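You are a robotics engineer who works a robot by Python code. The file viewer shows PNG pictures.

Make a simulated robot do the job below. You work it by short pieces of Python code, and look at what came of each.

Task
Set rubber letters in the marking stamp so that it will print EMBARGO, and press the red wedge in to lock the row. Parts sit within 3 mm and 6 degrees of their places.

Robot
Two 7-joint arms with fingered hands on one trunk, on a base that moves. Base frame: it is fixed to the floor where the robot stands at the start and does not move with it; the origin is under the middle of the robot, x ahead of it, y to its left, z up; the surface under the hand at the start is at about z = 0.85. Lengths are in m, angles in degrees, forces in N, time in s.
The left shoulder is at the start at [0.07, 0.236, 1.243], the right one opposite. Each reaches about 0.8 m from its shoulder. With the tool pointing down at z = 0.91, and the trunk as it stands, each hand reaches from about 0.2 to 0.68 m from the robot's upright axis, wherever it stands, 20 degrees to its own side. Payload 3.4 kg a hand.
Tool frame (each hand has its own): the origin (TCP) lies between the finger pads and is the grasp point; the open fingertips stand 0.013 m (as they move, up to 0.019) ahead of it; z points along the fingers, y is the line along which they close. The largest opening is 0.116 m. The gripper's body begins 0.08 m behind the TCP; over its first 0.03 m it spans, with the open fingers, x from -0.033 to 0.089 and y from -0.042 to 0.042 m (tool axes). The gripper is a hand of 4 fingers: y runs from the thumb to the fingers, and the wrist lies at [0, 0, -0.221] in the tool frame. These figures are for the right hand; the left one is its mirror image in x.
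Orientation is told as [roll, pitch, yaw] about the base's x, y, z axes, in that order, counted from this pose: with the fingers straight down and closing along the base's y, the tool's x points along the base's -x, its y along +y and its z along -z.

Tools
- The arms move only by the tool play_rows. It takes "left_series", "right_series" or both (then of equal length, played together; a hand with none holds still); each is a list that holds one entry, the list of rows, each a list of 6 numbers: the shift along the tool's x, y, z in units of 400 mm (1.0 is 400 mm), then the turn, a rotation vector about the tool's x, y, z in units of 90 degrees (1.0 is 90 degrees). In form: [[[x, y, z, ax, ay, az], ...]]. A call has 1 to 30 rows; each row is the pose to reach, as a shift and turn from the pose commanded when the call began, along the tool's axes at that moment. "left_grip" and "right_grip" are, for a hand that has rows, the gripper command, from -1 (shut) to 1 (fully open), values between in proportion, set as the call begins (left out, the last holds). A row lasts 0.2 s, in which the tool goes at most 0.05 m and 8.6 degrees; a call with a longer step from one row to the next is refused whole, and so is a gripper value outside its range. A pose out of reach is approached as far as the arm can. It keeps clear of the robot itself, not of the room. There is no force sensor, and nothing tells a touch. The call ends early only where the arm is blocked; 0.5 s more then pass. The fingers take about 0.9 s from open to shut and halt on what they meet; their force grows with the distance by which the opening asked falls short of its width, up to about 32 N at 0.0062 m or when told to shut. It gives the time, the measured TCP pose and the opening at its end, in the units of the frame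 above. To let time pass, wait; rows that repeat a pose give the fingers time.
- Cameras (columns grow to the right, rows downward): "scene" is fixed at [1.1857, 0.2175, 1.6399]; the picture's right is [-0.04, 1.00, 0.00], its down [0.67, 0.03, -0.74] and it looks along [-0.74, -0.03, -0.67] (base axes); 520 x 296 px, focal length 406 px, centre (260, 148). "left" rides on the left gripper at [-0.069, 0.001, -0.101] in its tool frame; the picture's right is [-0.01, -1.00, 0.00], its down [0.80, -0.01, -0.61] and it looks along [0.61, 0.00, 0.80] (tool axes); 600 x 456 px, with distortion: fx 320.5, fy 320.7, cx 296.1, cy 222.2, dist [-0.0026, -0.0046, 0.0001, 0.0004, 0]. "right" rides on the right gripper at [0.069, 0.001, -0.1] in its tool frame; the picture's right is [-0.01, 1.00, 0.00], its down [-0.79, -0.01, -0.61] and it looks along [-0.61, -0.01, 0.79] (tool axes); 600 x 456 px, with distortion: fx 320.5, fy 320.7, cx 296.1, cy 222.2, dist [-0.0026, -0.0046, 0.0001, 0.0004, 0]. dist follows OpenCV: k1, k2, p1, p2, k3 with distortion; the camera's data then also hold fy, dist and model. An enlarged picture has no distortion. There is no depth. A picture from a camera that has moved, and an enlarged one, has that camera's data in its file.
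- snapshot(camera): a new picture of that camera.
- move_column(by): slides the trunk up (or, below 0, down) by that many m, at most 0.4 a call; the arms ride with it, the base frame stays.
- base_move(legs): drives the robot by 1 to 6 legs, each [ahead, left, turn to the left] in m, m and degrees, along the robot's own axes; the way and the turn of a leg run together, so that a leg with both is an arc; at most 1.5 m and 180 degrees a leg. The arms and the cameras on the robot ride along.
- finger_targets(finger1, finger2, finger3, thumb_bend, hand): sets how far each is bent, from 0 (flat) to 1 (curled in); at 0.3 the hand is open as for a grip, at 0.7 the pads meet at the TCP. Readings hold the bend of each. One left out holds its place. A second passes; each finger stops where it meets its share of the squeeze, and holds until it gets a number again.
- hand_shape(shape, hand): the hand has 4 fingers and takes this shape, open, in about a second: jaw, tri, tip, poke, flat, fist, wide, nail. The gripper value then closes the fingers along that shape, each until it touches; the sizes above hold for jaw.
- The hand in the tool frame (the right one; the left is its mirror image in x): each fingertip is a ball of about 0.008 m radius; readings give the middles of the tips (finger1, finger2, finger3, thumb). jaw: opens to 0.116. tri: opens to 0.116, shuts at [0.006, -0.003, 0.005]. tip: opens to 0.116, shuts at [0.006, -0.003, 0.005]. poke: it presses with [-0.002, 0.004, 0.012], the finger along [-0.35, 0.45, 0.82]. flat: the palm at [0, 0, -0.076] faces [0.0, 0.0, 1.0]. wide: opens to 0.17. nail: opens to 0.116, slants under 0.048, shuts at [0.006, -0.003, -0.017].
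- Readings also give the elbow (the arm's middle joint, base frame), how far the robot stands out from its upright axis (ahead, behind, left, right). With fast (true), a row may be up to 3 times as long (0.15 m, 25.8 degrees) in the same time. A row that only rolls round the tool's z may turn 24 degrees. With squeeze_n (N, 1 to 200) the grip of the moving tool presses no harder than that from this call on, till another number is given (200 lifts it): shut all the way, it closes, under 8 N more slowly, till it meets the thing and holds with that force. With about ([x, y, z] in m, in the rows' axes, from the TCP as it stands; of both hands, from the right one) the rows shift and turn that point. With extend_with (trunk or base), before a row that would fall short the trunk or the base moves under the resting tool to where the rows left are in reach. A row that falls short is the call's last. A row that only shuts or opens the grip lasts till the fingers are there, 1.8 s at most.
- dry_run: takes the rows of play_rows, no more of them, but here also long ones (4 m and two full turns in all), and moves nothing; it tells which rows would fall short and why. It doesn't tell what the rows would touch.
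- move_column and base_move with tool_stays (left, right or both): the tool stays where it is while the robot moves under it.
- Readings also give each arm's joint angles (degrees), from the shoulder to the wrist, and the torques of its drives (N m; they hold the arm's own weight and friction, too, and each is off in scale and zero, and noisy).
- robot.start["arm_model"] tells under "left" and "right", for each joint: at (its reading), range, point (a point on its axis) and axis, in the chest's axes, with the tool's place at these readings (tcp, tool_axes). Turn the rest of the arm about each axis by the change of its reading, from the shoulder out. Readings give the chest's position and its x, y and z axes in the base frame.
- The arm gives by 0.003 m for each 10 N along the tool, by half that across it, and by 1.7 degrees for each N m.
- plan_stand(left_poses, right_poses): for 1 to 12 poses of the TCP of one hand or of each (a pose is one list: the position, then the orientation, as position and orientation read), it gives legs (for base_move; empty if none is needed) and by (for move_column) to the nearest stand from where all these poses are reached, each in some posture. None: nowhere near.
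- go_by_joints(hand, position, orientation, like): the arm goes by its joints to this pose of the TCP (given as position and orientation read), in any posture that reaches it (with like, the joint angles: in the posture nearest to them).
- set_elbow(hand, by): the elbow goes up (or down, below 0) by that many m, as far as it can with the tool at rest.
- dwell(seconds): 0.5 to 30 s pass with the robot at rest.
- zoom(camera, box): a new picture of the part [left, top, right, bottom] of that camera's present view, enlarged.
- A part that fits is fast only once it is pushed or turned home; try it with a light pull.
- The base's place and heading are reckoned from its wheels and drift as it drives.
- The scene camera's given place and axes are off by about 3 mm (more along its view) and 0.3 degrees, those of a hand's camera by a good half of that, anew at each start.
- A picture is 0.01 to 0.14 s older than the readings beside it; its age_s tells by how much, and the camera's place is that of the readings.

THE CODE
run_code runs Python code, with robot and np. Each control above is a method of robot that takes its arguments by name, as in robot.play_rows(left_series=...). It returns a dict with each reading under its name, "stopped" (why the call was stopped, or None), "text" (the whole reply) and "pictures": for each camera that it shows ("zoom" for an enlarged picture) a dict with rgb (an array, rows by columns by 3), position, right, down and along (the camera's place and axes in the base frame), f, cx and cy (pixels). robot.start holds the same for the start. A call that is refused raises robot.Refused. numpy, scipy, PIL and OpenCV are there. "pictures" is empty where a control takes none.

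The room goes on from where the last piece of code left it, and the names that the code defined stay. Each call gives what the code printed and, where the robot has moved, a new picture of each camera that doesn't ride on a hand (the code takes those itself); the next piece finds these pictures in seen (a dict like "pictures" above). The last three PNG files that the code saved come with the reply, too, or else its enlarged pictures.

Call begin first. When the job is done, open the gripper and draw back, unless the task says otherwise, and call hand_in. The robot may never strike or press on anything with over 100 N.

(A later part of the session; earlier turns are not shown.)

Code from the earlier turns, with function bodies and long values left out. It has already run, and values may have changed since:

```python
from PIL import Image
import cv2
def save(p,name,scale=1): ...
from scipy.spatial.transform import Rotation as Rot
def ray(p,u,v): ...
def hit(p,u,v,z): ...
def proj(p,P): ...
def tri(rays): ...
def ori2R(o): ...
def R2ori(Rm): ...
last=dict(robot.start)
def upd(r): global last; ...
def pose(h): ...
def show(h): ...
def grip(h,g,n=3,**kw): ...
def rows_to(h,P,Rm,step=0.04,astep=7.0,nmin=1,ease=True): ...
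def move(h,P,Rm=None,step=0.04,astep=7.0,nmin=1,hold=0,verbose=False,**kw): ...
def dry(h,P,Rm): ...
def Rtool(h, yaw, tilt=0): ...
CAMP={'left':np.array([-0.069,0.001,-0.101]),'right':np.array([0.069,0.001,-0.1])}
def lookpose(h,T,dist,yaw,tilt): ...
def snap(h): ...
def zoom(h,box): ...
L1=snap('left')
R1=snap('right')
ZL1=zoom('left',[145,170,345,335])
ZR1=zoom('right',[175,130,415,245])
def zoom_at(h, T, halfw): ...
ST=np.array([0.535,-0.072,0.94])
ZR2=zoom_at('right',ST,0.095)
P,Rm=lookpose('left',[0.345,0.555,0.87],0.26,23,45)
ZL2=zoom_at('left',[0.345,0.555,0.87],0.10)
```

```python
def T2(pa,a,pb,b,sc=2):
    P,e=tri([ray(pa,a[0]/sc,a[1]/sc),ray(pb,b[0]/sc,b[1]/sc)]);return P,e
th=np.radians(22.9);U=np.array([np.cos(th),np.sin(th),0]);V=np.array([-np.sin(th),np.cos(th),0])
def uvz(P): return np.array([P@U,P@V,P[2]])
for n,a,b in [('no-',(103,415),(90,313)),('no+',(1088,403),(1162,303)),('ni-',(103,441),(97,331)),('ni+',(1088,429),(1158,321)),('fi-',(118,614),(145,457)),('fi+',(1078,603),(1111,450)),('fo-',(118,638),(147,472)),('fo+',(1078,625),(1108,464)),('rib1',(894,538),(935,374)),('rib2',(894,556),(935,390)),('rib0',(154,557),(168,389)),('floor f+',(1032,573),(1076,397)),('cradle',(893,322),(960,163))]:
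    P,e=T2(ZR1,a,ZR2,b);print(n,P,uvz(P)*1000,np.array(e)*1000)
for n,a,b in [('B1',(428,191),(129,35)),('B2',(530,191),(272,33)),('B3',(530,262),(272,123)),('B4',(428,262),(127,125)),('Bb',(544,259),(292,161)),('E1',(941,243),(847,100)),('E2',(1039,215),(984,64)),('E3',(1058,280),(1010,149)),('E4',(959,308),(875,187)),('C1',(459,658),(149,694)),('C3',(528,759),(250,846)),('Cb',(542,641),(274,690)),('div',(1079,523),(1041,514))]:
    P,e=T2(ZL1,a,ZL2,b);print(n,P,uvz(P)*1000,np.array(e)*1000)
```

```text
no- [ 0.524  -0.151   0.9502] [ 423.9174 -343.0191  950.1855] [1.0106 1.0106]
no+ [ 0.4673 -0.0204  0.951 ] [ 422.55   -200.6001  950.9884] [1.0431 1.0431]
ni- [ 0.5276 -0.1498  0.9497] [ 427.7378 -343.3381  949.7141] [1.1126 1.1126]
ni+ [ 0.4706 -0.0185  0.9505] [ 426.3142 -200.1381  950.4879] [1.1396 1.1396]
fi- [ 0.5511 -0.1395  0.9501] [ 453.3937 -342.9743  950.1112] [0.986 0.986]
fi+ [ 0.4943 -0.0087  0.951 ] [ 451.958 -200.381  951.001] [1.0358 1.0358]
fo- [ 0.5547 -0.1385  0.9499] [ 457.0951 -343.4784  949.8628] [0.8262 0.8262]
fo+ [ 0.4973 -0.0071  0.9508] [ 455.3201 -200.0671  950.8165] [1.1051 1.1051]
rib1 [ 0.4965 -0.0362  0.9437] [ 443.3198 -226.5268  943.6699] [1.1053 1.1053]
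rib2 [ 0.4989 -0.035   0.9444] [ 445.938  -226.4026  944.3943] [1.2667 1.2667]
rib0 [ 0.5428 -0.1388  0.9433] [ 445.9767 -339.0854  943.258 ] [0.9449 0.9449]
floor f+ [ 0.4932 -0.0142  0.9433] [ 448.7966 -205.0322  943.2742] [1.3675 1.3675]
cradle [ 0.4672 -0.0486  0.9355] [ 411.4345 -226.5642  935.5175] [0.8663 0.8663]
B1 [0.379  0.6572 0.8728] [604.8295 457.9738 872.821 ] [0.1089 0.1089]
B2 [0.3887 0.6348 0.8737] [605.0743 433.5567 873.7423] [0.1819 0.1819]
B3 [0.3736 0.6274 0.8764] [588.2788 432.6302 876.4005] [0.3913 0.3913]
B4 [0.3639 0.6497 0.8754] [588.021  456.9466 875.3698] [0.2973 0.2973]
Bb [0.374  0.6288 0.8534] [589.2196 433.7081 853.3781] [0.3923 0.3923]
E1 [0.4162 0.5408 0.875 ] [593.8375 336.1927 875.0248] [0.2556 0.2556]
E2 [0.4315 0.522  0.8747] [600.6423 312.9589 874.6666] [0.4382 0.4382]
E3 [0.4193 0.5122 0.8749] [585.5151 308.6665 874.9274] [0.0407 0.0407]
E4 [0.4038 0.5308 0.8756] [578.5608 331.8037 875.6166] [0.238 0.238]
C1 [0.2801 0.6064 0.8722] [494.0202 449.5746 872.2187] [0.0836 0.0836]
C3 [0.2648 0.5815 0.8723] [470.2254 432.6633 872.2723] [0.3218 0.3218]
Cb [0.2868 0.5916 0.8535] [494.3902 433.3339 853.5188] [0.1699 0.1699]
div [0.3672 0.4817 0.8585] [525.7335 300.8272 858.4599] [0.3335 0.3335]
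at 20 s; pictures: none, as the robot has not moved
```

```python
move('right',[0.43,-0.12,1.10],Rtool('right',23,0))
move('left',[0.33,0.52,1.06],Rtool('left',23,0));show('left')
def ft(h='left',**kw):
    return upd(robot.finger_targets(hand=h,**kw))
for b in (0.0,0.1,0.2,0.8,0.9,1.0):
    r=ft(finger2=b,finger3=b,finger1=0.55,thumb_bend=0.55)
    print(b,r['left_grip_width'],r['left_bend'],r['left_fingertips'])
save(snap('left'),'a.png',1.5)
z=robot.zoom(camera='scene',box=[320,0,460,110])['pictures']['zoom'];save(z,'b.png',1.5)
```

```text
left [0.3309, 0.5193, 1.0591] [0.2, 0.0, 22.9] w 0.1158 j [-43.1, 72.0, 60.3, 108.6, 81.9, -108.8, 115.8] stop None
0.0 0.0491 [0.52, 0.0, 0.0, 0.55] [[-0.019, 0.0342, 0.0069], [0.0196, 0.0919, -0.0107], [0.0186, -0.0925, -0.0121], [-0.0188, -0.0303, 0.0041]]
0.1 0.0453 [0.55, 0.1, 0.1, 0.55] [[-0.0193, 0.0302, 0.0047], [0.0194, 0.0839, -0.0045], [0.0185, -0.0842, -0.0052], [-0.0188, -0.0303, 0.0041]]
0.2 0.0453 [0.55, 0.2, 0.2, 0.55] [[-0.0193, 0.0302, 0.0047], [0.0187, 0.0762, -0.001], [0.0189, -0.0761, 0.0], [-0.0188, -0.0303, 0.0041]]
0.8 0.0453 [0.55, 0.66, 0.66, 0.55] [[-0.0193, 0.0302, 0.0047], [0.0188, 0.0128, 0.0072], [0.0194, -0.0135, 0.0069], [-0.0188, -0.0303, 0.0041]]
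0.9 0.0453 [0.55, 0.71, 0.72, 0.55] [[-0.0193, 0.0302, 0.0047], [0.0188, 0.0058, 0.0028], [0.019, -0.0047, 0.0031], [-0.0188, -0.0303, 0.0041]]
1.0 0.0453 [0.55, 0.72, 0.72, 0.55] [[-0.0193, 0.0302, 0.0047], [0.0181, 0.0047, 0.0033], [0.019, -0.0047, 0.0031], [-0.0188, -0.0303, 0.0041]]
at 30 s; pictures: scene, a.png, b.png
```

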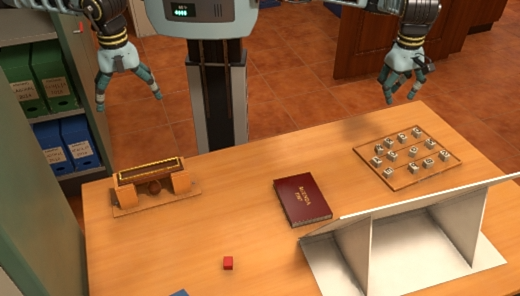

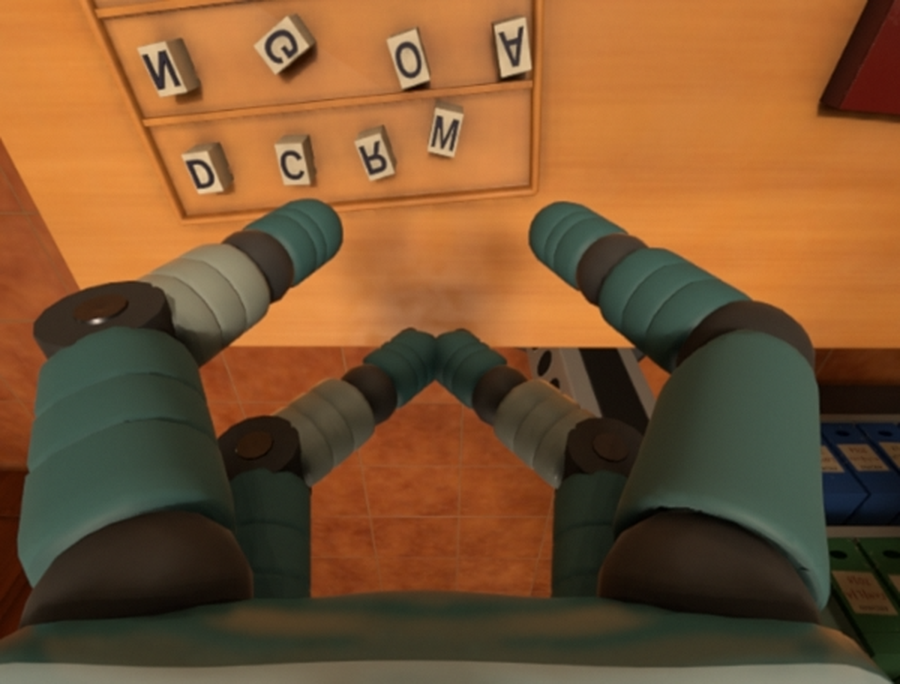

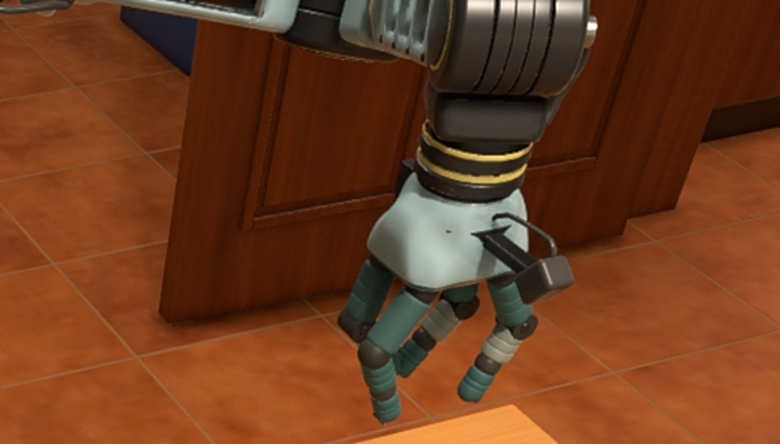

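```python
ft(finger2=0.0,finger3=0.0,finger1=0.5,thumb_bend=0.5)
from scipy.optimize import least_squares
AM=robot.start['arm_model']
def fk(h,q,full=False):
    m=AM[h];Rm=np.eye(3);t=np.zeros(3);pts=[]
    for i in range(7):
        a=np.array(m['axis'][i]);a=a/np.linalg.norm(a);p=np.array(m['point'][i])
        pts.append(Rm@p+t)
        Ri=Rot.from_rotvec(a*np.radians(q[i]-m['at'][i])).as_matrix()
        t=Rm@(p-Ri@p)+t;Rm=Rm@Ri
    P=Rm@np.array(m['tcp'])+t;Rt=Rm@np.array(m['tool_axes']).T
    return (P,Rt,pts) if full else (P,Rt)
P,Rt=fk('left',last['left_joint angles']);print(P+last['chest position'],R2ori(Rt),last['left_position'],last['left_orientation'])
def ik(h,P,Rm,q0):
    rg=np.array(AM[h]['range']);mid=rg.mean(1);hw=(rg[:,1]-rg[:,0])/2
    def res(q):
        p,r=fk(h,q)
        return np.r_[(p-P)*1000,Rot.from_matrix(r.T@Rm).as_rotvec(degrees=True)*3,0.8*((q-mid)/hw)**3]
    s=least_squares(res,np.clip(q0,rg[:,0]+1,rg[:,1]-1),bounds=(rg[:,0],rg[:,1]))
    e=res(s.x);return s.x,np.linalg.norm(e[:3]),np.min(np.minimum(s.x-rg[:,0],rg[:,1]-s.x))
def W(u,v,z): return U*u+V*v+np.array([0,0,z])
PIN=np.array([-0.019,0,0.005])
LET={'E':(0.5895,0.3225,-51),'M':(0.493,0.354,12),'B':(0.5965,0.445,113),'A':(0.543,0.313,-145),'R':(0.482,0.393,-141),'G':(0.544,0.437,145),'O':(0.533,0.368,38)}
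def test(bx,by,hd,cz,psi):
    Rb=Rot.from_euler('z',hd,degrees=True).as_matrix();c=np.array([bx,by,cz])
    T=[('s0',W(0.44,-0.331,0.958),psi),('s0h',W(0.44,-0.331,1.0),psi),('s7',W(0.44,-0.215,0.958),psi)]+[(k,W(u,v,0.87),a+psi-23) for k,(u,v,a) in LET.items()]
    for n,P,yaw in T:
        Rm=ori2R([0,0,yaw]);Pt=P-Rm@PIN;best=None
        for q7 in (-120,0,120):
            q,e,mg=ik('left',Rb.T@(Pt-c),Rb.T@Rm,np.array([30,50,60,80,80,-90,q7]))
            if best is None or (round(e),-mg)<(round(best[1]),-best[2]):best=(q,e,mg)
        print(n,round((yaw+180)%360-180),best[0].round(0),'e %.1f mg %.0f'%best[1:])
test(0.09,-0.05,0,1.243,113)
```

```text
[0.3293 0.5172 1.0635] [ 0.2659 -0.3305 22.8215] [0.3317, 0.5186, 1.0609] [0.2, -0.1, 22.9]
s0 113 [ 85.  -6. -95.  67.  87. -84. -84.] e 0.0 mg 17
s0h 113 [ 91.  -5. -95.  68.  93. -86. -84.] e 0.0 mg 18
s7 113 [ 89.  19. -99. 101.  87. -81. -75.] e 0.0 mg 34
E 39 [ 10. 102. -50.  94. -77.  51. -58.] e 0.0 mg 45
M 102 [ -22.   25.   51.  109.   35. -110.  158.] e 0.0 mg 5
B -157 [   1.   84.  -24.   53.   99.  -69. -104.] e 0.0 mg 46
A -55 [-37.  51.  40.  99.  60. -91.  19.] e 0.0 mg 24
R -51 [-40.  39.  56.  97.  54. -96.   5.] e 0.0 mg 19
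G -125 [-30.  59.  40.  71.  63. -87. -72.] e 0.0 mg 28
O 128 [ -43.   55.   42.   96.   64.  -87. -159.] e 0.0 mg 13
at 31 s; pictures: scene
```

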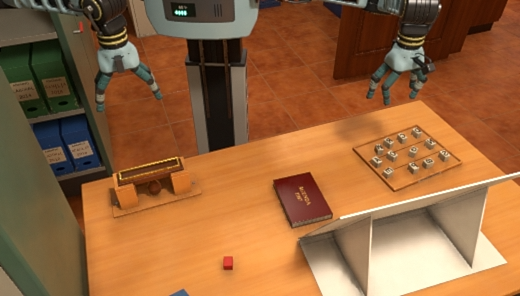

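```python
P,Rm=np.array([0.30,-0.16,1.06]),Rtool('right',23,15)
print(dry('right',P,Rm))
move('right',P,Rm);show('right')
Rb=snap('right');save(Rb,'a.png',1.5)
print(last['stands out'])
```

```text
every row is in reach
right fingertips at the last pose, as now bent (base frame): [[0.255, -0.107, 1.058], [0.289, -0.093, 1.049], [0.34, -0.214, 1.049], [0.306, -0.229, 1.059]]
right [0.2985, -0.1599, 1.0597] [-0.2, 14.9, 22.8] w 0.1158 j [103.4, 50.8, -96.8, 129.8, 110.9, -95.9, -34.1] stop None
[0.423, 0.263, 0.61, 0.492]
at 33 s; pictures: scene, a.png
```

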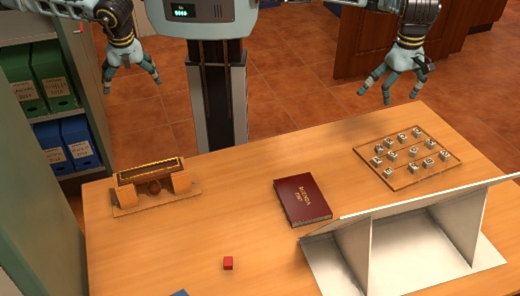

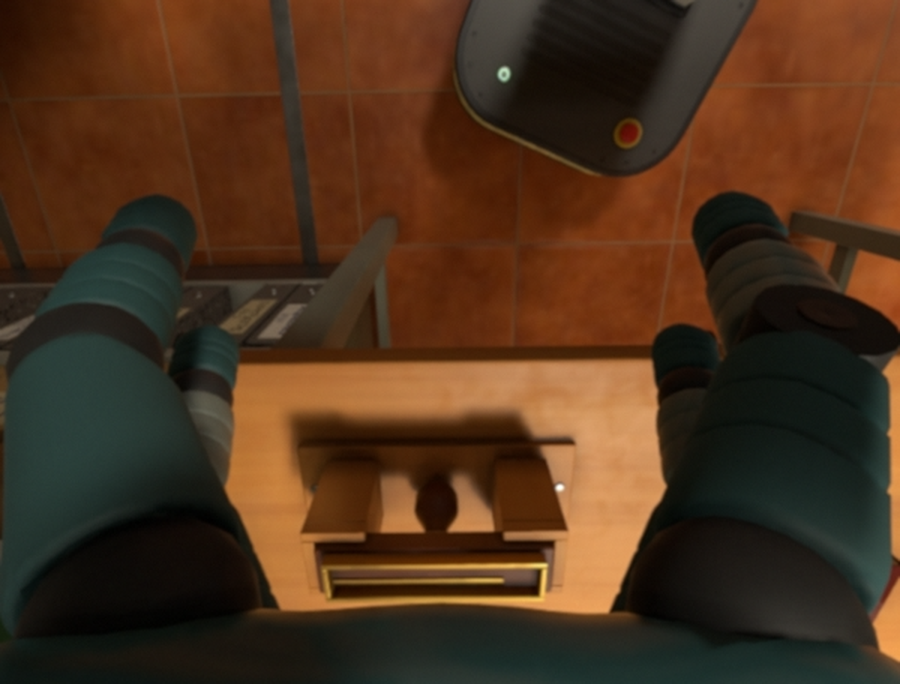

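```python
P,Rm=np.array([0.26,-0.24,1.04]),Rtool('right',23,0)
print(dry('right',P,Rm))
move('right',P,Rm,right_grip=-0.3);show('right');print(last['right_elbow'],last['stands out'])
move('left',[0.28,0.50,1.06],Rtool('left',23,0))
r=upd(robot.base_move(legs=[[0.12,-0.05,0]]));print(r['text'])
```

```text
right hand would fall short: row 2 (row 2: joint 4 at its end (1 is at the shoulder); short by 0.039 m and 6.0 degrees; the last pose is in reach with the trunk moved by -0.15 m; with extend_with the robot looks for a place from which the rows are in reach)
right fingertips at the last pose, as now bent (base frame): [[0.217, -0.187, 1.034], [0.252, -0.172, 1.034], [0.304, -0.294, 1.033], [0.268, -0.308, 1.034]]
right err mm [-17.8 -34.9  -8. ] deg 6.80
right [0.2778, -0.2051, 1.048] [0.2, 6.8, 23.0] w 0.0545 j [103.3, 69.1, -96.6, 143.9, 102.7, -93.7, -38.2] stop None
[0.1902, -0.481, 1.2663] [0.424, 0.263, 0.611, 0.54]
time: 37.3
left_position: [0.3978, 0.4495, 1.0601]
left_orientation: [0.0, -0.1, 22.9]
left_grip_width: 0.0582
left_shape: fingers
left_bend: [0.5, 0.0, 0.0, 0.5]
left_fingertips: [[-0.0193, 0.0366, 0.0052], [0.0194, 0.0911, -0.0102], [0.0187, -0.0913, -0.0104], [-0.019, -0.0375, 0.0029]]
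left_joint angles: [-45.8, 60.9, 67.7, 120.6, 80.8, -115.0, 116.5]
left_joint torques: [2.25, 8.24, 5.77, 1.01, -0.02, -0.02, -0.05]
left_elbow: [0.1186, 0.4366, 1.1568]
right_position: [0.3973, -0.2556, 1.0473]
right_orientation: [0.2, 6.8, 23.0]
right_grip_width: 0.0392
right_shape: jaw
right_bend: [0.56, 0.56, 0.56, 0.57]
right_fingertips: [[0.0192, 0.0278, 0.0046], [-0.0193, 0.0278, 0.0049], [-0.019, -0.0285, 0.0048], [0.0186, -0.0279, 0.0048]]
right_joint angles: [103.2, 69.0, -96.7, 143.8, 102.7, -93.7, -38.3]
right_joint torques: [8.66, -1.28, 4.89, -1.91, -0.01, -0.09, -0.1]
right_elbow: [0.3135, -0.5356, 1.2662]
trunk travel left (down, up): [-0.748, 0.192]
robot x, y, heading: [0.1222, -0.0487, 0.1]
stands out: [0.37, 0.263, 0.591, 0.541]
chest position: [0.1222, -0.0497, 1.2421]
chest axes: [[1.0, 0.0004, -0.0013], [-0.0004, 1.0, -0.0008], [0.0013, 0.0008, 1.0]]
at 37 s; pictures: scene
```

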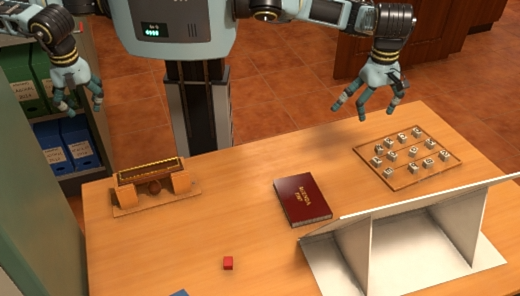

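```python
from scipy.ndimage import map_coordinates,gaussian_filter
def projN(p,P):
    d=np.atleast_2d(P)-p['position'];z=d@p['along']
    return np.c_[p['cx']+p['f']*(d@p['right'])/z,p['cy']+p.get('fy',p['f'])*(d@p['down'])/z]
def tag(pic,h):
    pic=dict(pic);pic['tp'],pic['tR']=pose(h);pic['h']=h;return pic
def zat(h,T,halfw):
    return tag(zoom_at(h,T,halfw),h)
TC=W(0.53,0.36,0.875)
views=[]
def viewpose(T,yaw,hgt,tilt=0):
    Rm=Rtool('left',yaw,tilt)
    a=Rm@(PIN-CAMP['left']);a/=np.linalg.norm(a)
    c=np.array(T)-a*(hgt/-a[2]);return c-Rm@CAMP['left'],Rm
for yaw in (23,-60,-140):
    P,Rm=viewpose(TC,yaw,0.21,10)
    t=dry('left',P,Rm);print(yaw,P,t.split('\n')[0])
    if not t.startswith('every'):break
    move('left',P,Rm);upd(robot.dwell(seconds=0.5));show('left')
    z=zat('left',TC,0.085);views.append(z);save(z,'v%d.png'%len(views),1.5)
```

```text
23 [0.3541 0.5413 0.9736] every row is in reach
left [0.3537, 0.5393, 0.9735] [0.1, -10.0, 22.8] w 0.0582 j [-50.5, 42.7, 68.1, 113.3, 66.1, -96.6, 90.8] stop None
-60 [0.3523 0.5324 0.9736] every row is in reach
left [0.3513, 0.5348, 0.9742] [-0.2, -10.0, -59.7] w 0.0582 j [-51.8, 50.3, 67.5, 101.5, 78.6, -101.5, 6.6] stop None
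-140 [0.3434 0.5328 0.9736] every row is in reach
left [0.3446, 0.532, 0.9725] [-0.1, -9.7, -139.9] w 0.0582 j [-55.4, 58.1, 64.2, 100.1, 77.0, -106.3, -68.1] stop None
at 46 s; pictures: scene, v1.png, v2.png, v3.png
```

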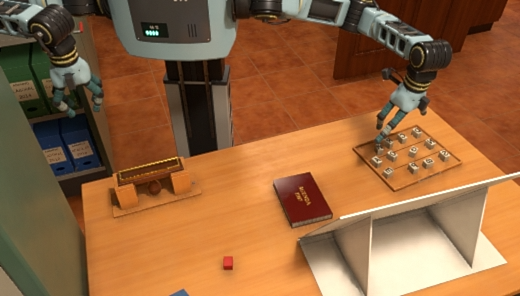

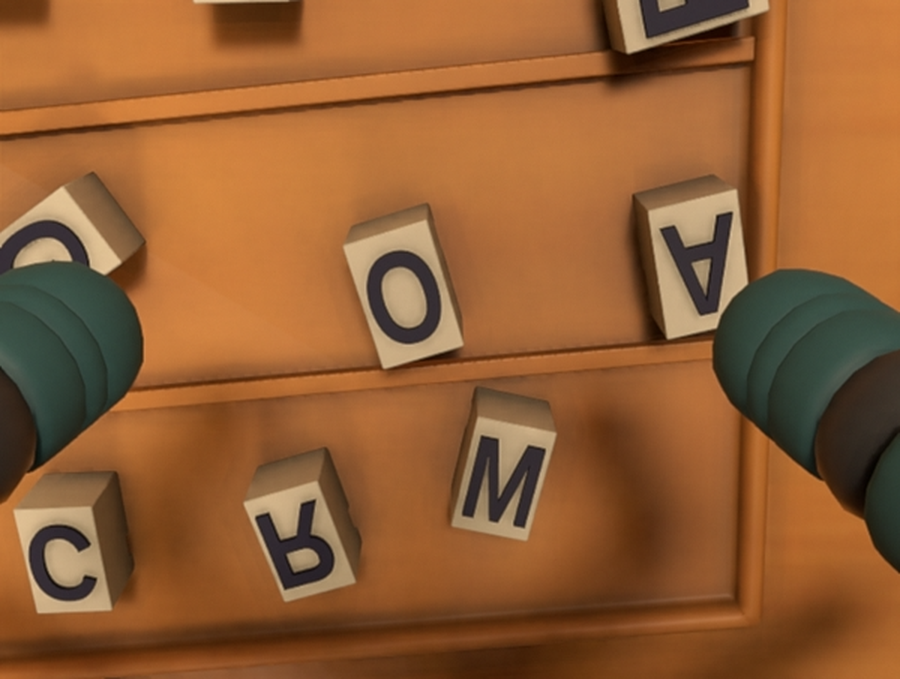

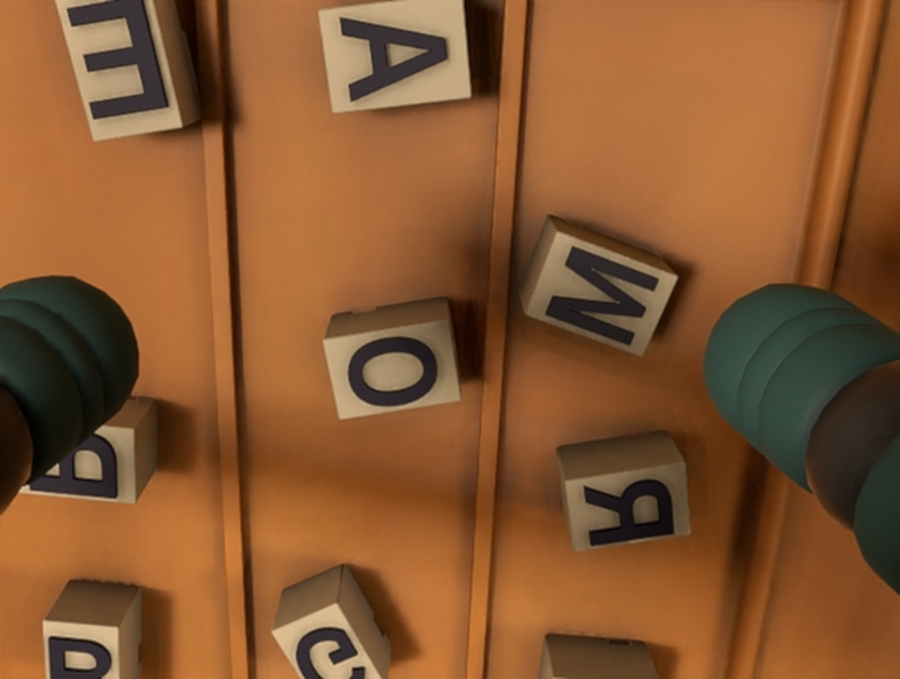

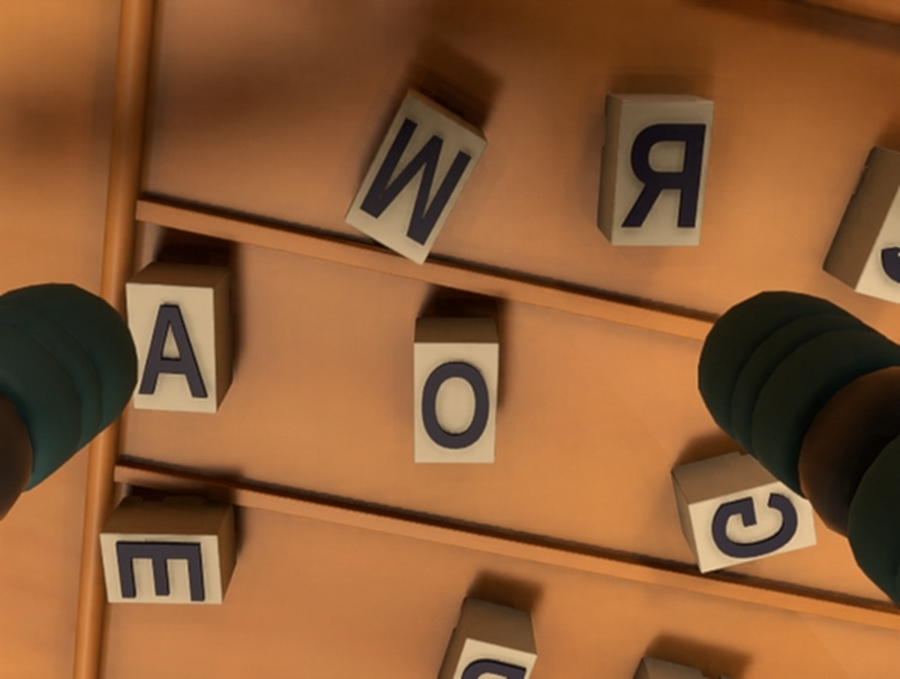

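```python
def face_mask(pic):
    im=pic['rgb'].astype(float)
    return im
def edge_pts(chan,a,b,inward,search=6,n=14,t0=0.12,t1=0.88,pol=1):
    # find edge points near segment a-b; pol=1: brighter on the inward side
    d=(b-a);L=np.linalg.norm(d);d=d/L;nr=np.array([-d[1],d[0]])
    if (inward-(a+b)/2)@nr<0: nr=-nr
    ss=np.arange(-search-1,search+1.01,0.25);out=[]
    for t in np.linspace(t0,t1,n):
        c=a+(b-a)*t
        pts=c[None]+ss[:,None]*nr[None]
        if pts.min()<1 or pts[:,0].max()>chan.shape[1]-2 or pts[:,1].max()>chan.shape[0]-2: continue
        v=sum(map_coordinates(chan,[(pts+k*d)[:,1]-PO,(pts+k*d)[:,0]-PO],order=3,prefilter=False) for k in(-1,0,1))/3
        g=np.gradient(v,0.25);g=g*pol if pol else np.abs(g)
        g=g[4:-4];i=np.argmax(g)
        if i==0 or i==len(g)-1 or g[i]<1.0: continue
        off=0.5*(g[i-1]-g[i+1])/(g[i-1]-2*g[i]+g[i+1]-1e-9)
        out.append(c+(ss[4+i]+off*0.25)*nr)
    return np.array(out)
PO=0.5
def fitline(pts):
    best=None
    for i in range(len(pts)):
        for j in range(i+2,len(pts)):
            d=pts[j]-pts[i];d/=np.linalg.norm(d);nr=np.array([-d[1],d[0]]);m=np.abs((pts-pts[i])@nr)<0.5
            if best is None or m.sum()>best.sum():best=m
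    p=pts[best];c=p.mean(0);d=np.linalg.svd(p-c)[2][0];nr=np.array([-d[1],d[0]])
    return np.r_[nr,-nr@c],best.sum()
def quad_refine(pic,cs,search=(6,3)):
    ch=gaussian_filter(pic['rgb'][...,2].astype(float),0.6);cs=np.array(cs,float)
    for sr in search:
        ls=[];ns=[]
        for i in range(4):
            e=edge_pts(ch,cs[i],cs[(i+1)%4],cs.mean(0),sr)
            if len(e)<5:return None,0
            l,k=fitline(e);ls.append(l);ns.append(k)
        cs=np.array([(lambda x:x[:2]/x[2])(np.cross(ls[i-1],ls[i])) for i in range(4)])
    return cs,min(ns)
LH,LW=0.024,0.016
def rect(c,ang,lh=LH,lw=LW):
    a=np.radians(ang);e=np.array([np.cos(a),np.sin(a),0]);f=np.array([-np.sin(a),np.cos(a),0])
    return np.array([c+e*lh/2*s1+f*lw/2*s2 for s1,s2 in((1,1),(1,-1),(-1,-1),(-1,1))])
def find_face(pic,c,ang,lh=LH,lw=LW,rng=24):
    cs=projN(pic,rect(np.array(c),ang,lh,lw))
    ch=gaussian_filter(pic['rgb'][...,2].astype(float),1.2)
    if cs.min()<-10 or cs[:,0].max()>ch.shape[1]+10 or cs[:,1].max()>ch.shape[0]+10: return None,0
    pin=[];pout=[];m=cs.mean(0)
    for i in range(4):
        a,b=cs[i],cs[(i+1)%4];d=(b-a)/np.linalg.norm(b-a);nr=np.array([-d[1],d[0]])
        if (m-a)@nr<0:nr=-nr
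        for t in np.linspace(.05,.95,12): pin.append(a+(b-a)*t+2.5*nr);pout.append(a+(b-a)*t-2.5*nr)
    pin=np.array(pin);pout=np.array(pout);best=(-1e9,0,0)
    for dx in range(-rng,rng+1,2):
        for dy in range(-rng,rng+1,2):
            sc=np.mean(map_coordinates(ch,[pin[:,1]+dy,pin[:,0]+dx],order=1,mode='nearest')-map_coordinates(ch,[pout[:,1]+dy,pout[:,0]+dx],order=1,mode='nearest'))
            if sc>best[0]:best=(sc,dx,dy)
    return quad_refine(pic,cs+np.array(best[1:]))
def draw(pic,polys,name,sc=2,pts=None):
    im=cv2.resize(np.ascontiguousarray(pic['rgb']).astype(np.uint8),None,fx=sc,fy=sc,interpolation=cv2.INTER_CUBIC)
    for k,pl in enumerate(polys):
        col=(0,255,0)
        if isinstance(pl,tuple):pl,col=pl
        cv2.polylines(im,[np.round((np.array(pl)*sc-0.5)*16).astype(np.int32)],True,col,1,cv2.LINE_AA,4)
    if pts is not None:
        for p in pts: cv2.circle(im,(int(p[0]*sc),int(p[1]*sc)),1,(255,0,255),-1)
    Image.fromarray(im).save(name)
obs=[]
for vi,z in enumerate(views):
    pl=[]
    for k,(u,v,a) in LET.items():
        cs,q=find_face(z,W(u,v,0.875),a)
        if cs is not None:
            print(vi,k,q,(np.mean([uvz(hit(z,*c,0.875)) for c in cs],0)*1000).round(1))
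            if q>=9: obs.append((vi,k,cs));pl.append(cs)
    draw(z,pl,'v%d.png'%(vi+1),1.5)
```

```text
0 M 14 [501.4 349.1 875. ]
0 A 9 [544.  313.9 875. ]
0 R 14 [487.2 390.4 875. ]
0 O 14 [538.1 368.4 875. ]
1 R 14 [489.2 389.4 875. ]
1 O 14 [540.1 367.4 875. ]
2 E 14 [593.9 317.1 875. ]
2 A 6 [547.4 310.1 875. ]
2 G 9 [547.5 430.6 875. ]
2 O 14 [541.5 364.6 875. ]
at 46 s; pictures: v1.png, v2.png, v3.png
```

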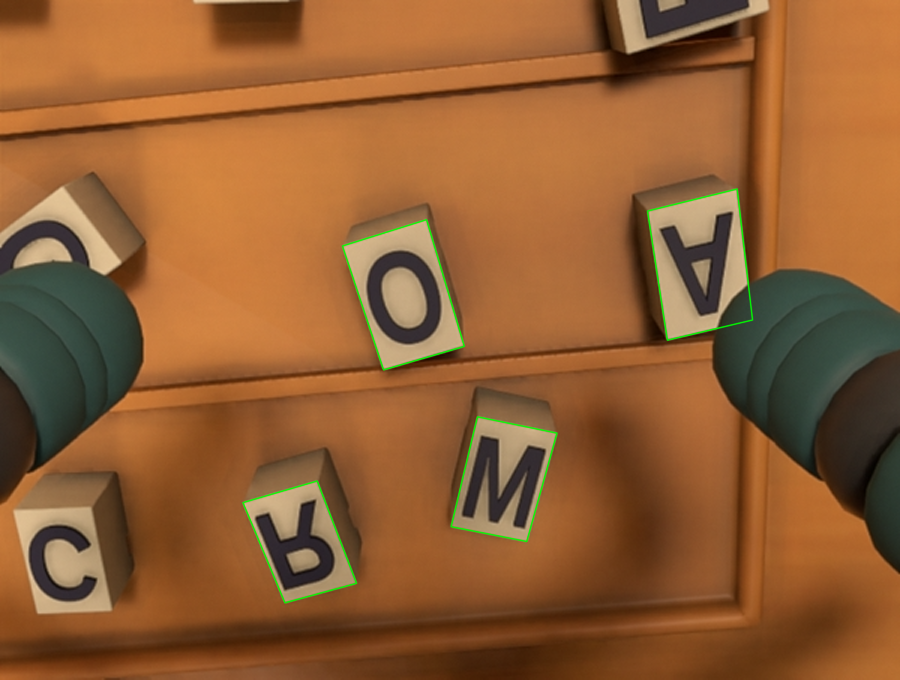

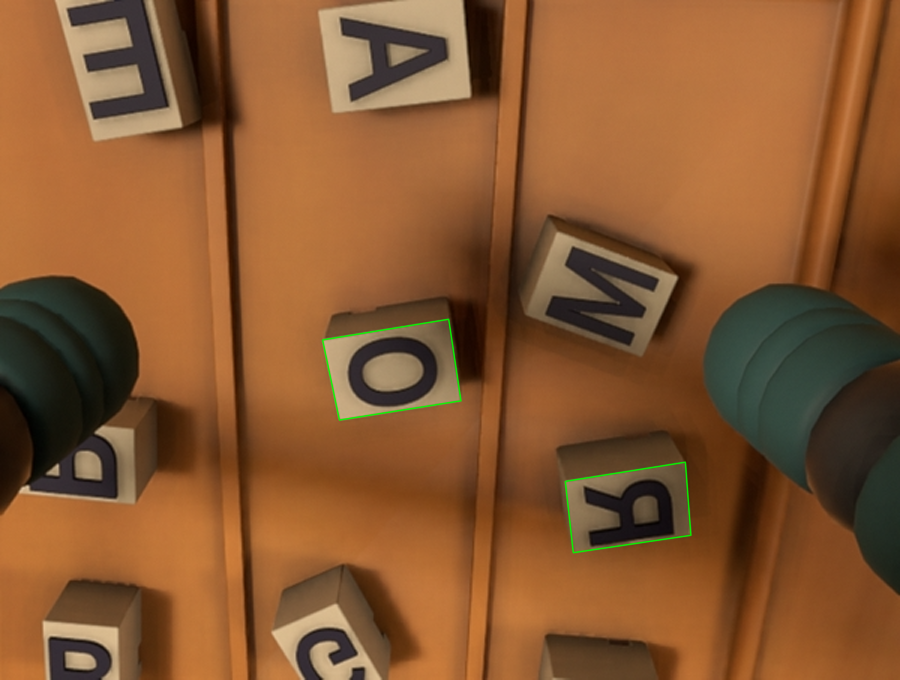

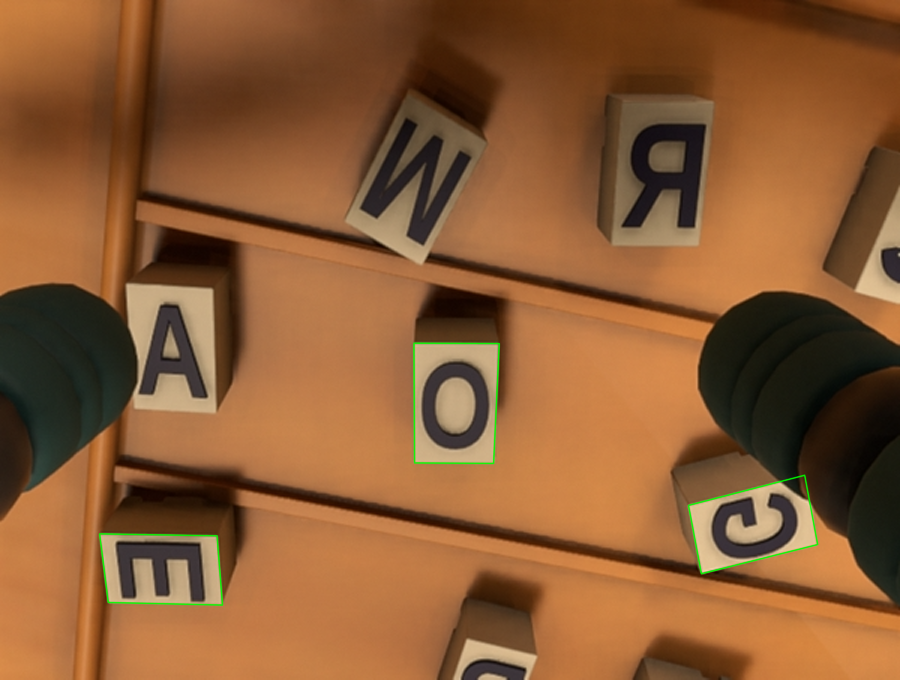

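```python
LET={'E':(0.592,0.319,-51),'M':(0.502,0.348,12),'B':(0.599,0.441,113),'A':(0.545,0.312,-145),'R':(0.488,0.389,-141),'G':(0.546,0.433,145),'O':(0.540,0.367,38)}
ft(finger1=0.35,thumb_bend=0.35)
for yaw,tilt,hg in ((-140,-12,0.2),(-100,30,0.24),(-50,-15,0.17),(0,35,0.22),(39,-10,0.19),(60,12,0.25)):
    P,Rm=viewpose(W(0.54,0.365,0.875),yaw,hg,tilt)
    t=dry('left',P,Rm);print(yaw,P,t.split('\n')[0])
    if not t.startswith('every'):continue
    move('left',P,Rm);upd(robot.dwell(seconds=0.5))
    z=zat('left',W(0.54,0.365,0.875),0.105);views.append(z)
show('left')
obs=[]
for vi,z in enumerate(views):
    pl=[]
    for k,(u,v,a) in LET.items():
        cs,q=find_face(z,W(u,v,0.875),a)
        if cs is not None and q>=12: obs.append((vi,k,cs));pl.append(cs)
    if vi in(3,5,7):draw(z,pl,'v%d.png'%(vi+1),1.5)
print([(o[0],o[1]) for o in obs])
def corr(pic,m):
    # m: mount error (tool frame): 3 shift, 3 rotvec(rad)
    q=dict(pic);tR=pic['tR'];dR=tR@Rot.from_rotvec(m[3:6]).as_matrix()@tR.T
    q['position']=pic['position']+tR@m[:3]
    B=np.array([pic['right'],pic['down'],pic['along']]);u_,_,vt=np.linalg.svd(B);B=u_@vt
    q['right'],q['down'],q['along']=(dR@B.T).T
    return q
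keys=list(LET)
def ba(x,ret=False):
    m=x[:6];lh,lw,zt=x[6:9];L=x[9:9+21].reshape(7,3);E=x[30:].reshape(-1,6)
    r=[]
    cv=[corr(z,m+E[i]) for i,z in enumerate(views)]
    for vi,k,cs in obs:
        i=keys.index(k);r.append((projN(cv[vi],rect(np.array([L[i,0],L[i,1],zt]),L[i,2],lh,lw))-cs).ravel()/0.3)
    r=np.concatenate(r)
    if ret:return r*0.3
    return np.r_[r,m[:3]/0.002,m[3:]/0.0035,(E[:,:3]/0.0003).ravel(),(E[:,3:]/0.0015).ravel()]
x0=np.r_[np.zeros(6),LH,LW,0.875,np.array([[*W(u,v,0)[:2],a] for u,v,a in LET.values()]).ravel(),np.zeros(6*len(views))]
sol=least_squares(ba,x0,loss='soft_l1',x_scale='jac');x=sol.x
print('rms',ba(x,True).std(),'mount',x[:3]*1000,np.degrees(x[3:6]),'dims',x[6:9]*1000)
cov=np.linalg.inv(sol.jac.T@sol.jac);print(np.sqrt(np.diag(cov))[:9]*1000)
print(x[9:30].reshape(7,3));print(x[30:].reshape(-1,6)*np.r_[1000,1000,1000,57,57,57])
```

```text
-140 [0.3074 0.5046 0.9906] every row is in reach
-100 [0.3615 0.5749 0.993 ] every row is in reach
-50 [0.389  0.5078 0.9653] every row is in reach
0 [0.319  0.5473 0.9727] every row is in reach
39 [0.3927 0.5778 0.9775] every row is in reach
60 [0.3606 0.5577 1.0119] every row is in reach
left [0.36, 0.558, 1.012] [-0.1, -12.0, 60.0] w 0.1023 j [-44.9, 46.6, 69.6, 114.0, 59.5, -105.0, 128.4] stop None
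[(0, 'M'), (0, 'R'), (0, 'O'), (1, 'M'), (1, 'R'), (1, 'O'), (2, 'E'), (2, 'M'), (2, 'R'), (2, 'O'), (3, 'E'), (3, 'M'), (3, 'B'), (3, 'A'), (3, 'R'), (3, 'O'), (4, 'E'), (4, 'M'), (4, 'A'), (4, 'R'), (4, 'G'), (4, 'O'), (5, 'M'), (5, 'B'), (5, 'A'), (5, 'G'), (6, 'E'), (6, 'M'), (6, 'A'), (6, 'R'), (6, 'G'), (6, 'O'), (7, 'E'), (7, 'M'), (7, 'R'), (7, 'G'), (7, 'O'), (8, 'E'), (8, 'M'), (8, 'A'), (8, 'R'), (8, 'G'), (8, 'O')]
rms 0.42552114198768054 mount [-0.963  -1.7956 -0.0638] [-0.0286 -0.1478 -0.31  ] dims [ 24.098   16.0221 875.4689]
[0.6895 0.3808 1.415  1.0102 1.1115 3.0841 0.1631 0.1089 0.5579]
[[   0.4209    0.5245  -50.3183]
 [   0.3283    0.5152   11.5563]
 [   0.3787    0.6405  114.7618]
 [   0.3812    0.4997 -142.8341]
 [   0.299     0.5474 -139.4541]
 [   0.3336    0.6103  146.6588]
 [   0.3543    0.5474   40.3087]]
[[ 0.2521  0.1164  0.1057 -0.044   0.0277 -0.0885]
 [ 0.1908  0.5002 -0.0963 -0.2877  0.1053 -0.0497]
 [ 0.0929 -0.1183  0.1132  0.0133  0.0308  0.0225]
 [-0.5843 -0.0819 -0.2317  0.0281 -0.1132  0.0324]
 [-0.0605  0.1444  0.3191  0.0078 -0.0583  0.0379]
 [-0.0239 -0.2299 -0.3812  0.0805  0.0646  0.0154]
 [-0.1401  0.4195 -0.1106 -0.0952 -0.0151  0.0557]
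 [ 0.0882 -0.1546 -0.0086  0.02   -0.0469 -0.0574]
 [-0.0718 -0.5294  0.2626  0.0693 -0.0235 -0.0287]]
at 63 s; pictures: scene, v4.png, v6.png, v8.png
```

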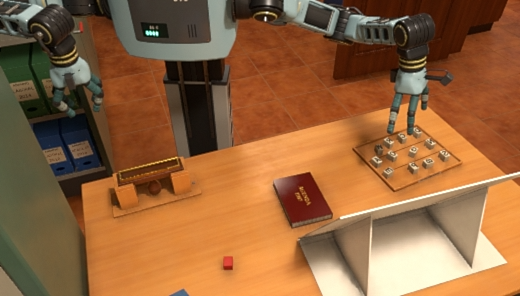

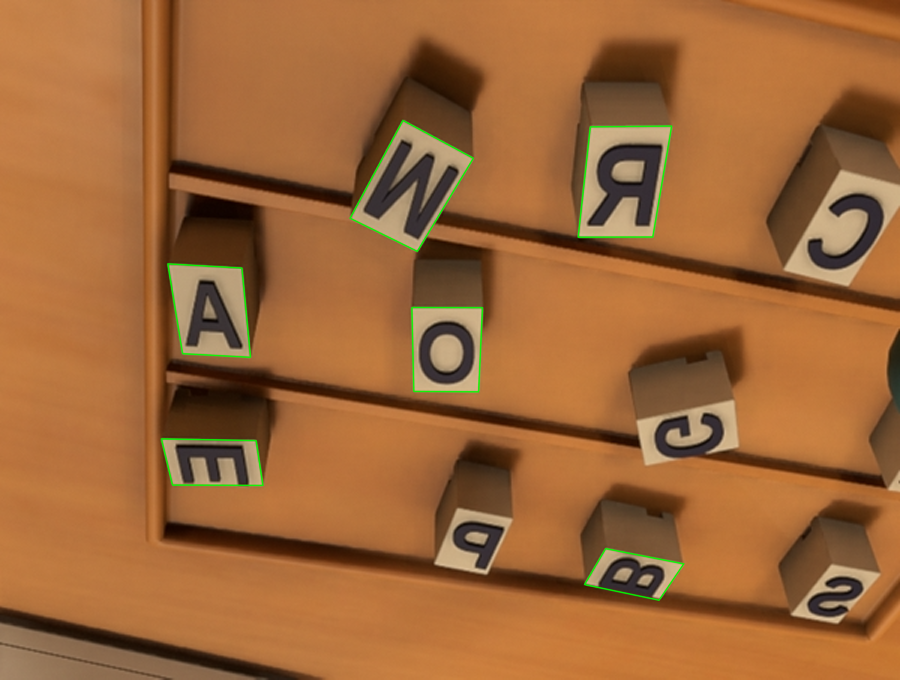

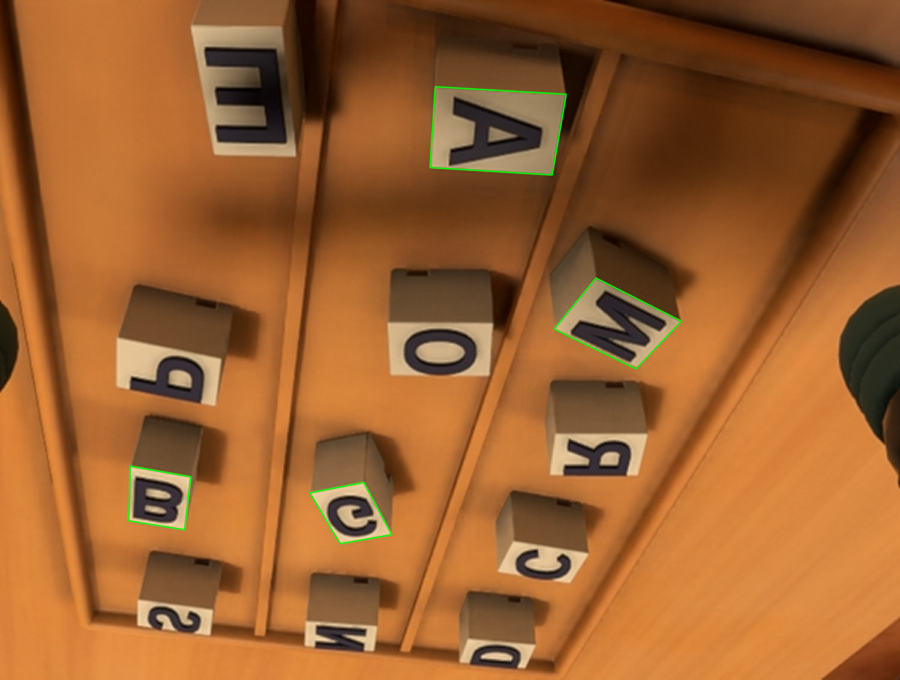

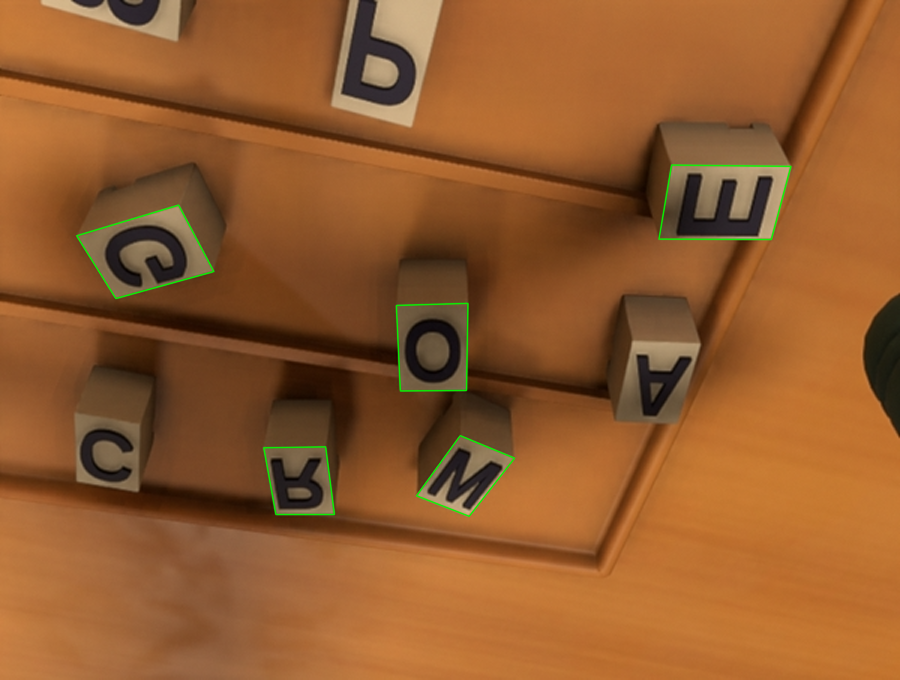

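```python
MOUNT=x[:6].copy();ZT=x[8];LP={k:(np.array([*x[9+3*i:11+3*i],ZT]),x[11+3*i]) for i,k in enumerate(keys)}
cur={'yaw':60.,'tilt':12.}
def cur_yt():
    p,Rc=pose('left');yv=Rc[:,1];yaw=np.degrees(np.arctan2(-yv[0],yv[1]))
    yaw+=360*round((cur['yaw']-yaw)/360);return yaw,np.degrees(np.arcsin(-Rc[2,0]))
def path_rows(P,Rm,yaw,tilt,step,astep):
    p,Rc=pose('left');y0,t0=cur_yt()
    n=int(max(1,np.ceil(np.linalg.norm(P-p)/step),np.ceil(np.hypot(yaw-y0,tilt-t0)/astep)))
    out=[]
    for i in range(1,n+1):
        s_=i/n;Ri=Rtool('left',y0+(yaw-y0)*s_,t0+(tilt-t0)*s_) if i<n else Rm
        out.append((p+(P-p)*s_,Ri,y0+(yaw-y0)*s_))
    return out
def go(P,yaw,tilt=0,step=0.04,astep=7.5,Rm=None,check=True,quiet=False):
    P=np.array(P,float)
    if Rm is None:Rm=Rtool('left',yaw,tilt)
    pr=path_rows(P,Rm,yaw,tilt,step,astep)
    while pr:
        ch,pr=pr[:21],pr[21:]
        p,Rc=pose('left')
        rows=[list(np.r_[Rc.T@(a-p)/0.4,Rot.from_matrix(Rc.T@b).as_rotvec(degrees=True)/90]) for a,b,_ in ch]
        if check:
            t=robot.dry_run(left_series=[rows])['text']
            if not t.startswith('every'): print('DRY:',t);raise RuntimeError('not in reach')
        r=upd(robot.play_rows(left_series=[rows]));cur['yaw']=ch[-1][2]
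        if r['stopped']: print('STOPPED',r['stopped']);show('left');raise RuntimeError('stopped')
    p,Rc=pose('left');e=P-p
    if np.linalg.norm(e)>0.004 and not quiet: print('err',e*1000)
print(cur_yt())
go([0.38,0.50,1.06],-60,0)
go([0.50,0.25,1.08],-170,0);show('left');print(last['left_elbow'])
CH=W(0.44,-0.272,0.95)
P,Rm=viewpose(CH,-247,0.22,0);print(P)
go(P,-247,0);show('left');print(last['left_elbow'],last['right_position'])
upd(robot.dwell(seconds=0.5))
sv=[zat('left',CH,0.085)];save(sv[0],'a.png',2)
```

```text
(np.float64(59.979208810719605), np.float64(12.0))
left [0.4988, 0.2498, 1.0786] [-0.1, 0.2, -170.0] w 0.1023 j [-49.1, 102.7, 57.9, 125.2, 101.2, -91.7, -34.4] stop None
[0.265, 0.4466, 1.2868]
[ 0.4966 -0.0478  1.069 ]
DRY: left hand would fall short: row 9, 10, 11 (row 9: joint 1, 2 at its end (1 is at the shoulder); short by 0.013 m and 3.0 degrees; another posture of the arm reaches the last pose; with extend_with the robot looks for a place from which the rows are in reach)
left fingertips at the last pose, as now bent (base frame): [[0.435, -0.052, 1.064], [0.419, -0.1, 1.08], [0.588, -0.028, 1.08], [0.543, -0.006, 1.064]]
Traceback (most recent call last):
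  File "code18", line 35, in <module>
    go(P,-247,0);show('left');print(last['left_elbow'],last['right_position'])
    ~~^^^^^^^^^^
  File "code18", line 25, in go
    if not t.startswith('every'): print('DRY:',t);raise RuntimeError('not in reach')
                                                  ^^^^^^^^^^^^^^^^^^^^^^^^^^^^^^^^^^
RuntimeError: not in reach
at 71 s; pictures: scene
```

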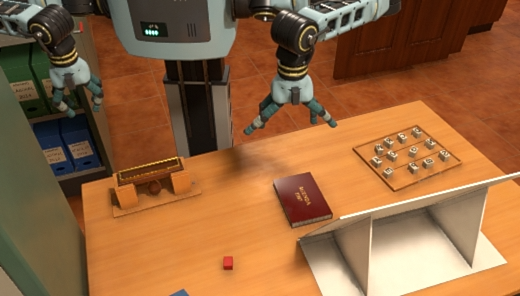

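```python
q=np.array(last['left_joint angles']);print(q)
go([0.47,0.33,1.08],-150,0);show('left')
q=np.array(last['left_joint angles'])
q2=q.copy();q2[0]+=180;q2[1]=180-q[1];q2[2]-=180
c=np.array(last['chest position'])
P0,Rc=pose('left')
qq,e,mg=ik('left',P0-c,Rc,q2);print(q2,qq,e,mg)
for s_ in np.linspace(0,1,7):
    p,r_,pts=fk('left',q+(q2-q)*s_,True);print(p+c,pts[3]+c,R2ori(r_))
```

```text
[-49.1 102.7  57.9 125.2 101.2 -91.7 -34.4]
left [0.4707, 0.331, 1.0805] [0.0, 0.0, -150.0] w 0.1023 j [-43.9, 85.2, 57.2, 124.6, 94.8, -102.8, -28.5] stop None
[ 136.1   94.8 -122.8  124.6   94.8 -102.8  -28.5] [ 16.6506 111.6499 -15.21   123.8801 108.8941 -80.7774 -33.6833] 0.001312721156680709 20.119860860277157
[0.4687 0.3282 1.0821] [0.2015 0.4579 1.2335] [   0.052     0.0675 -149.9234]
[0.4751 0.3166 1.0833] [0.2137 0.4571 1.2353] [  -0.2338    0.2965 -152.4818]
[0.4779 0.3149 1.0871] [0.2194 0.4566 1.2428] [  -1.6277    1.0269 -153.7055]
[0.4768 0.3213 1.0907] [0.2173 0.4568 1.2502] [  -3.0035    1.7135 -153.2894]
[0.4729 0.3301 1.0916] [0.2098 0.4574 1.252 ] [  -3.3404    1.8913 -151.7438]
[0.469  0.3341 1.0884] [0.2025 0.4579 1.2458] [  -2.2124    1.2936 -150.192 ]
[0.4686 0.3283 1.0821] [0.2013 0.4579 1.2335] [   0.0504    0.0678 -149.9151]
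at 72 s; pictures: scene
```

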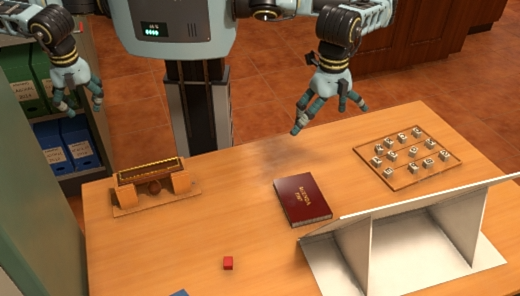

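```python
r=upd(robot.go_by_joints(hand='left',position=[0.47,0.33,1.08],orientation=[0,0,-150],like=list(map(float,q2))));show('left');print(last['left_elbow'])
P,Rm=viewpose(CH,-247,0.22,0)
go(P,-247,0);show('left');print(last['left_elbow'],last['right_position'])
upd(robot.dwell(seconds=0.5))
sv=[zat('left',CH,0.095)];save(sv[0],'a.png',2)
```

```text
left [0.4698, 0.3314, 1.0797] [-0.2, 0.0, -150.2] w 0.1023 j [-48.9, 85.2, 61.1, 125.0, 94.3, -101.7, -28.7] stop None
[0.2025, 0.4608, 1.2386]
DRY: left hand would fall short: row 11, 12, 13 (row 11: joint 1, 2 at its end (1 is at the shoulder); short by 0.011 m and 2.0 degrees; another posture of the arm reaches the last pose; with extend_with the robot looks for a place from which the rows are in reach)
left fingertips at the last pose, as now bent (base frame): [[0.437, -0.055, 1.065], [0.421, -0.103, 1.082], [0.59, -0.03, 1.082], [0.545, -0.008, 1.065]]
Traceback (most recent call last):
  File "code20", line 4, in <module>
    go(P,-247,0);show('left');print(last['left_elbow'],last['right_position'])
    ~~^^^^^^^^^^
  File "code18", line 25, in go
    if not t.startswith('every'): print('DRY:',t);raise RuntimeError('not in reach')
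                                                  ^^^^^^^^^^^^^^^^^^^^^^^^^^^^^^^^^^
RuntimeError: not in reach
at 76 s; pictures: scene
```

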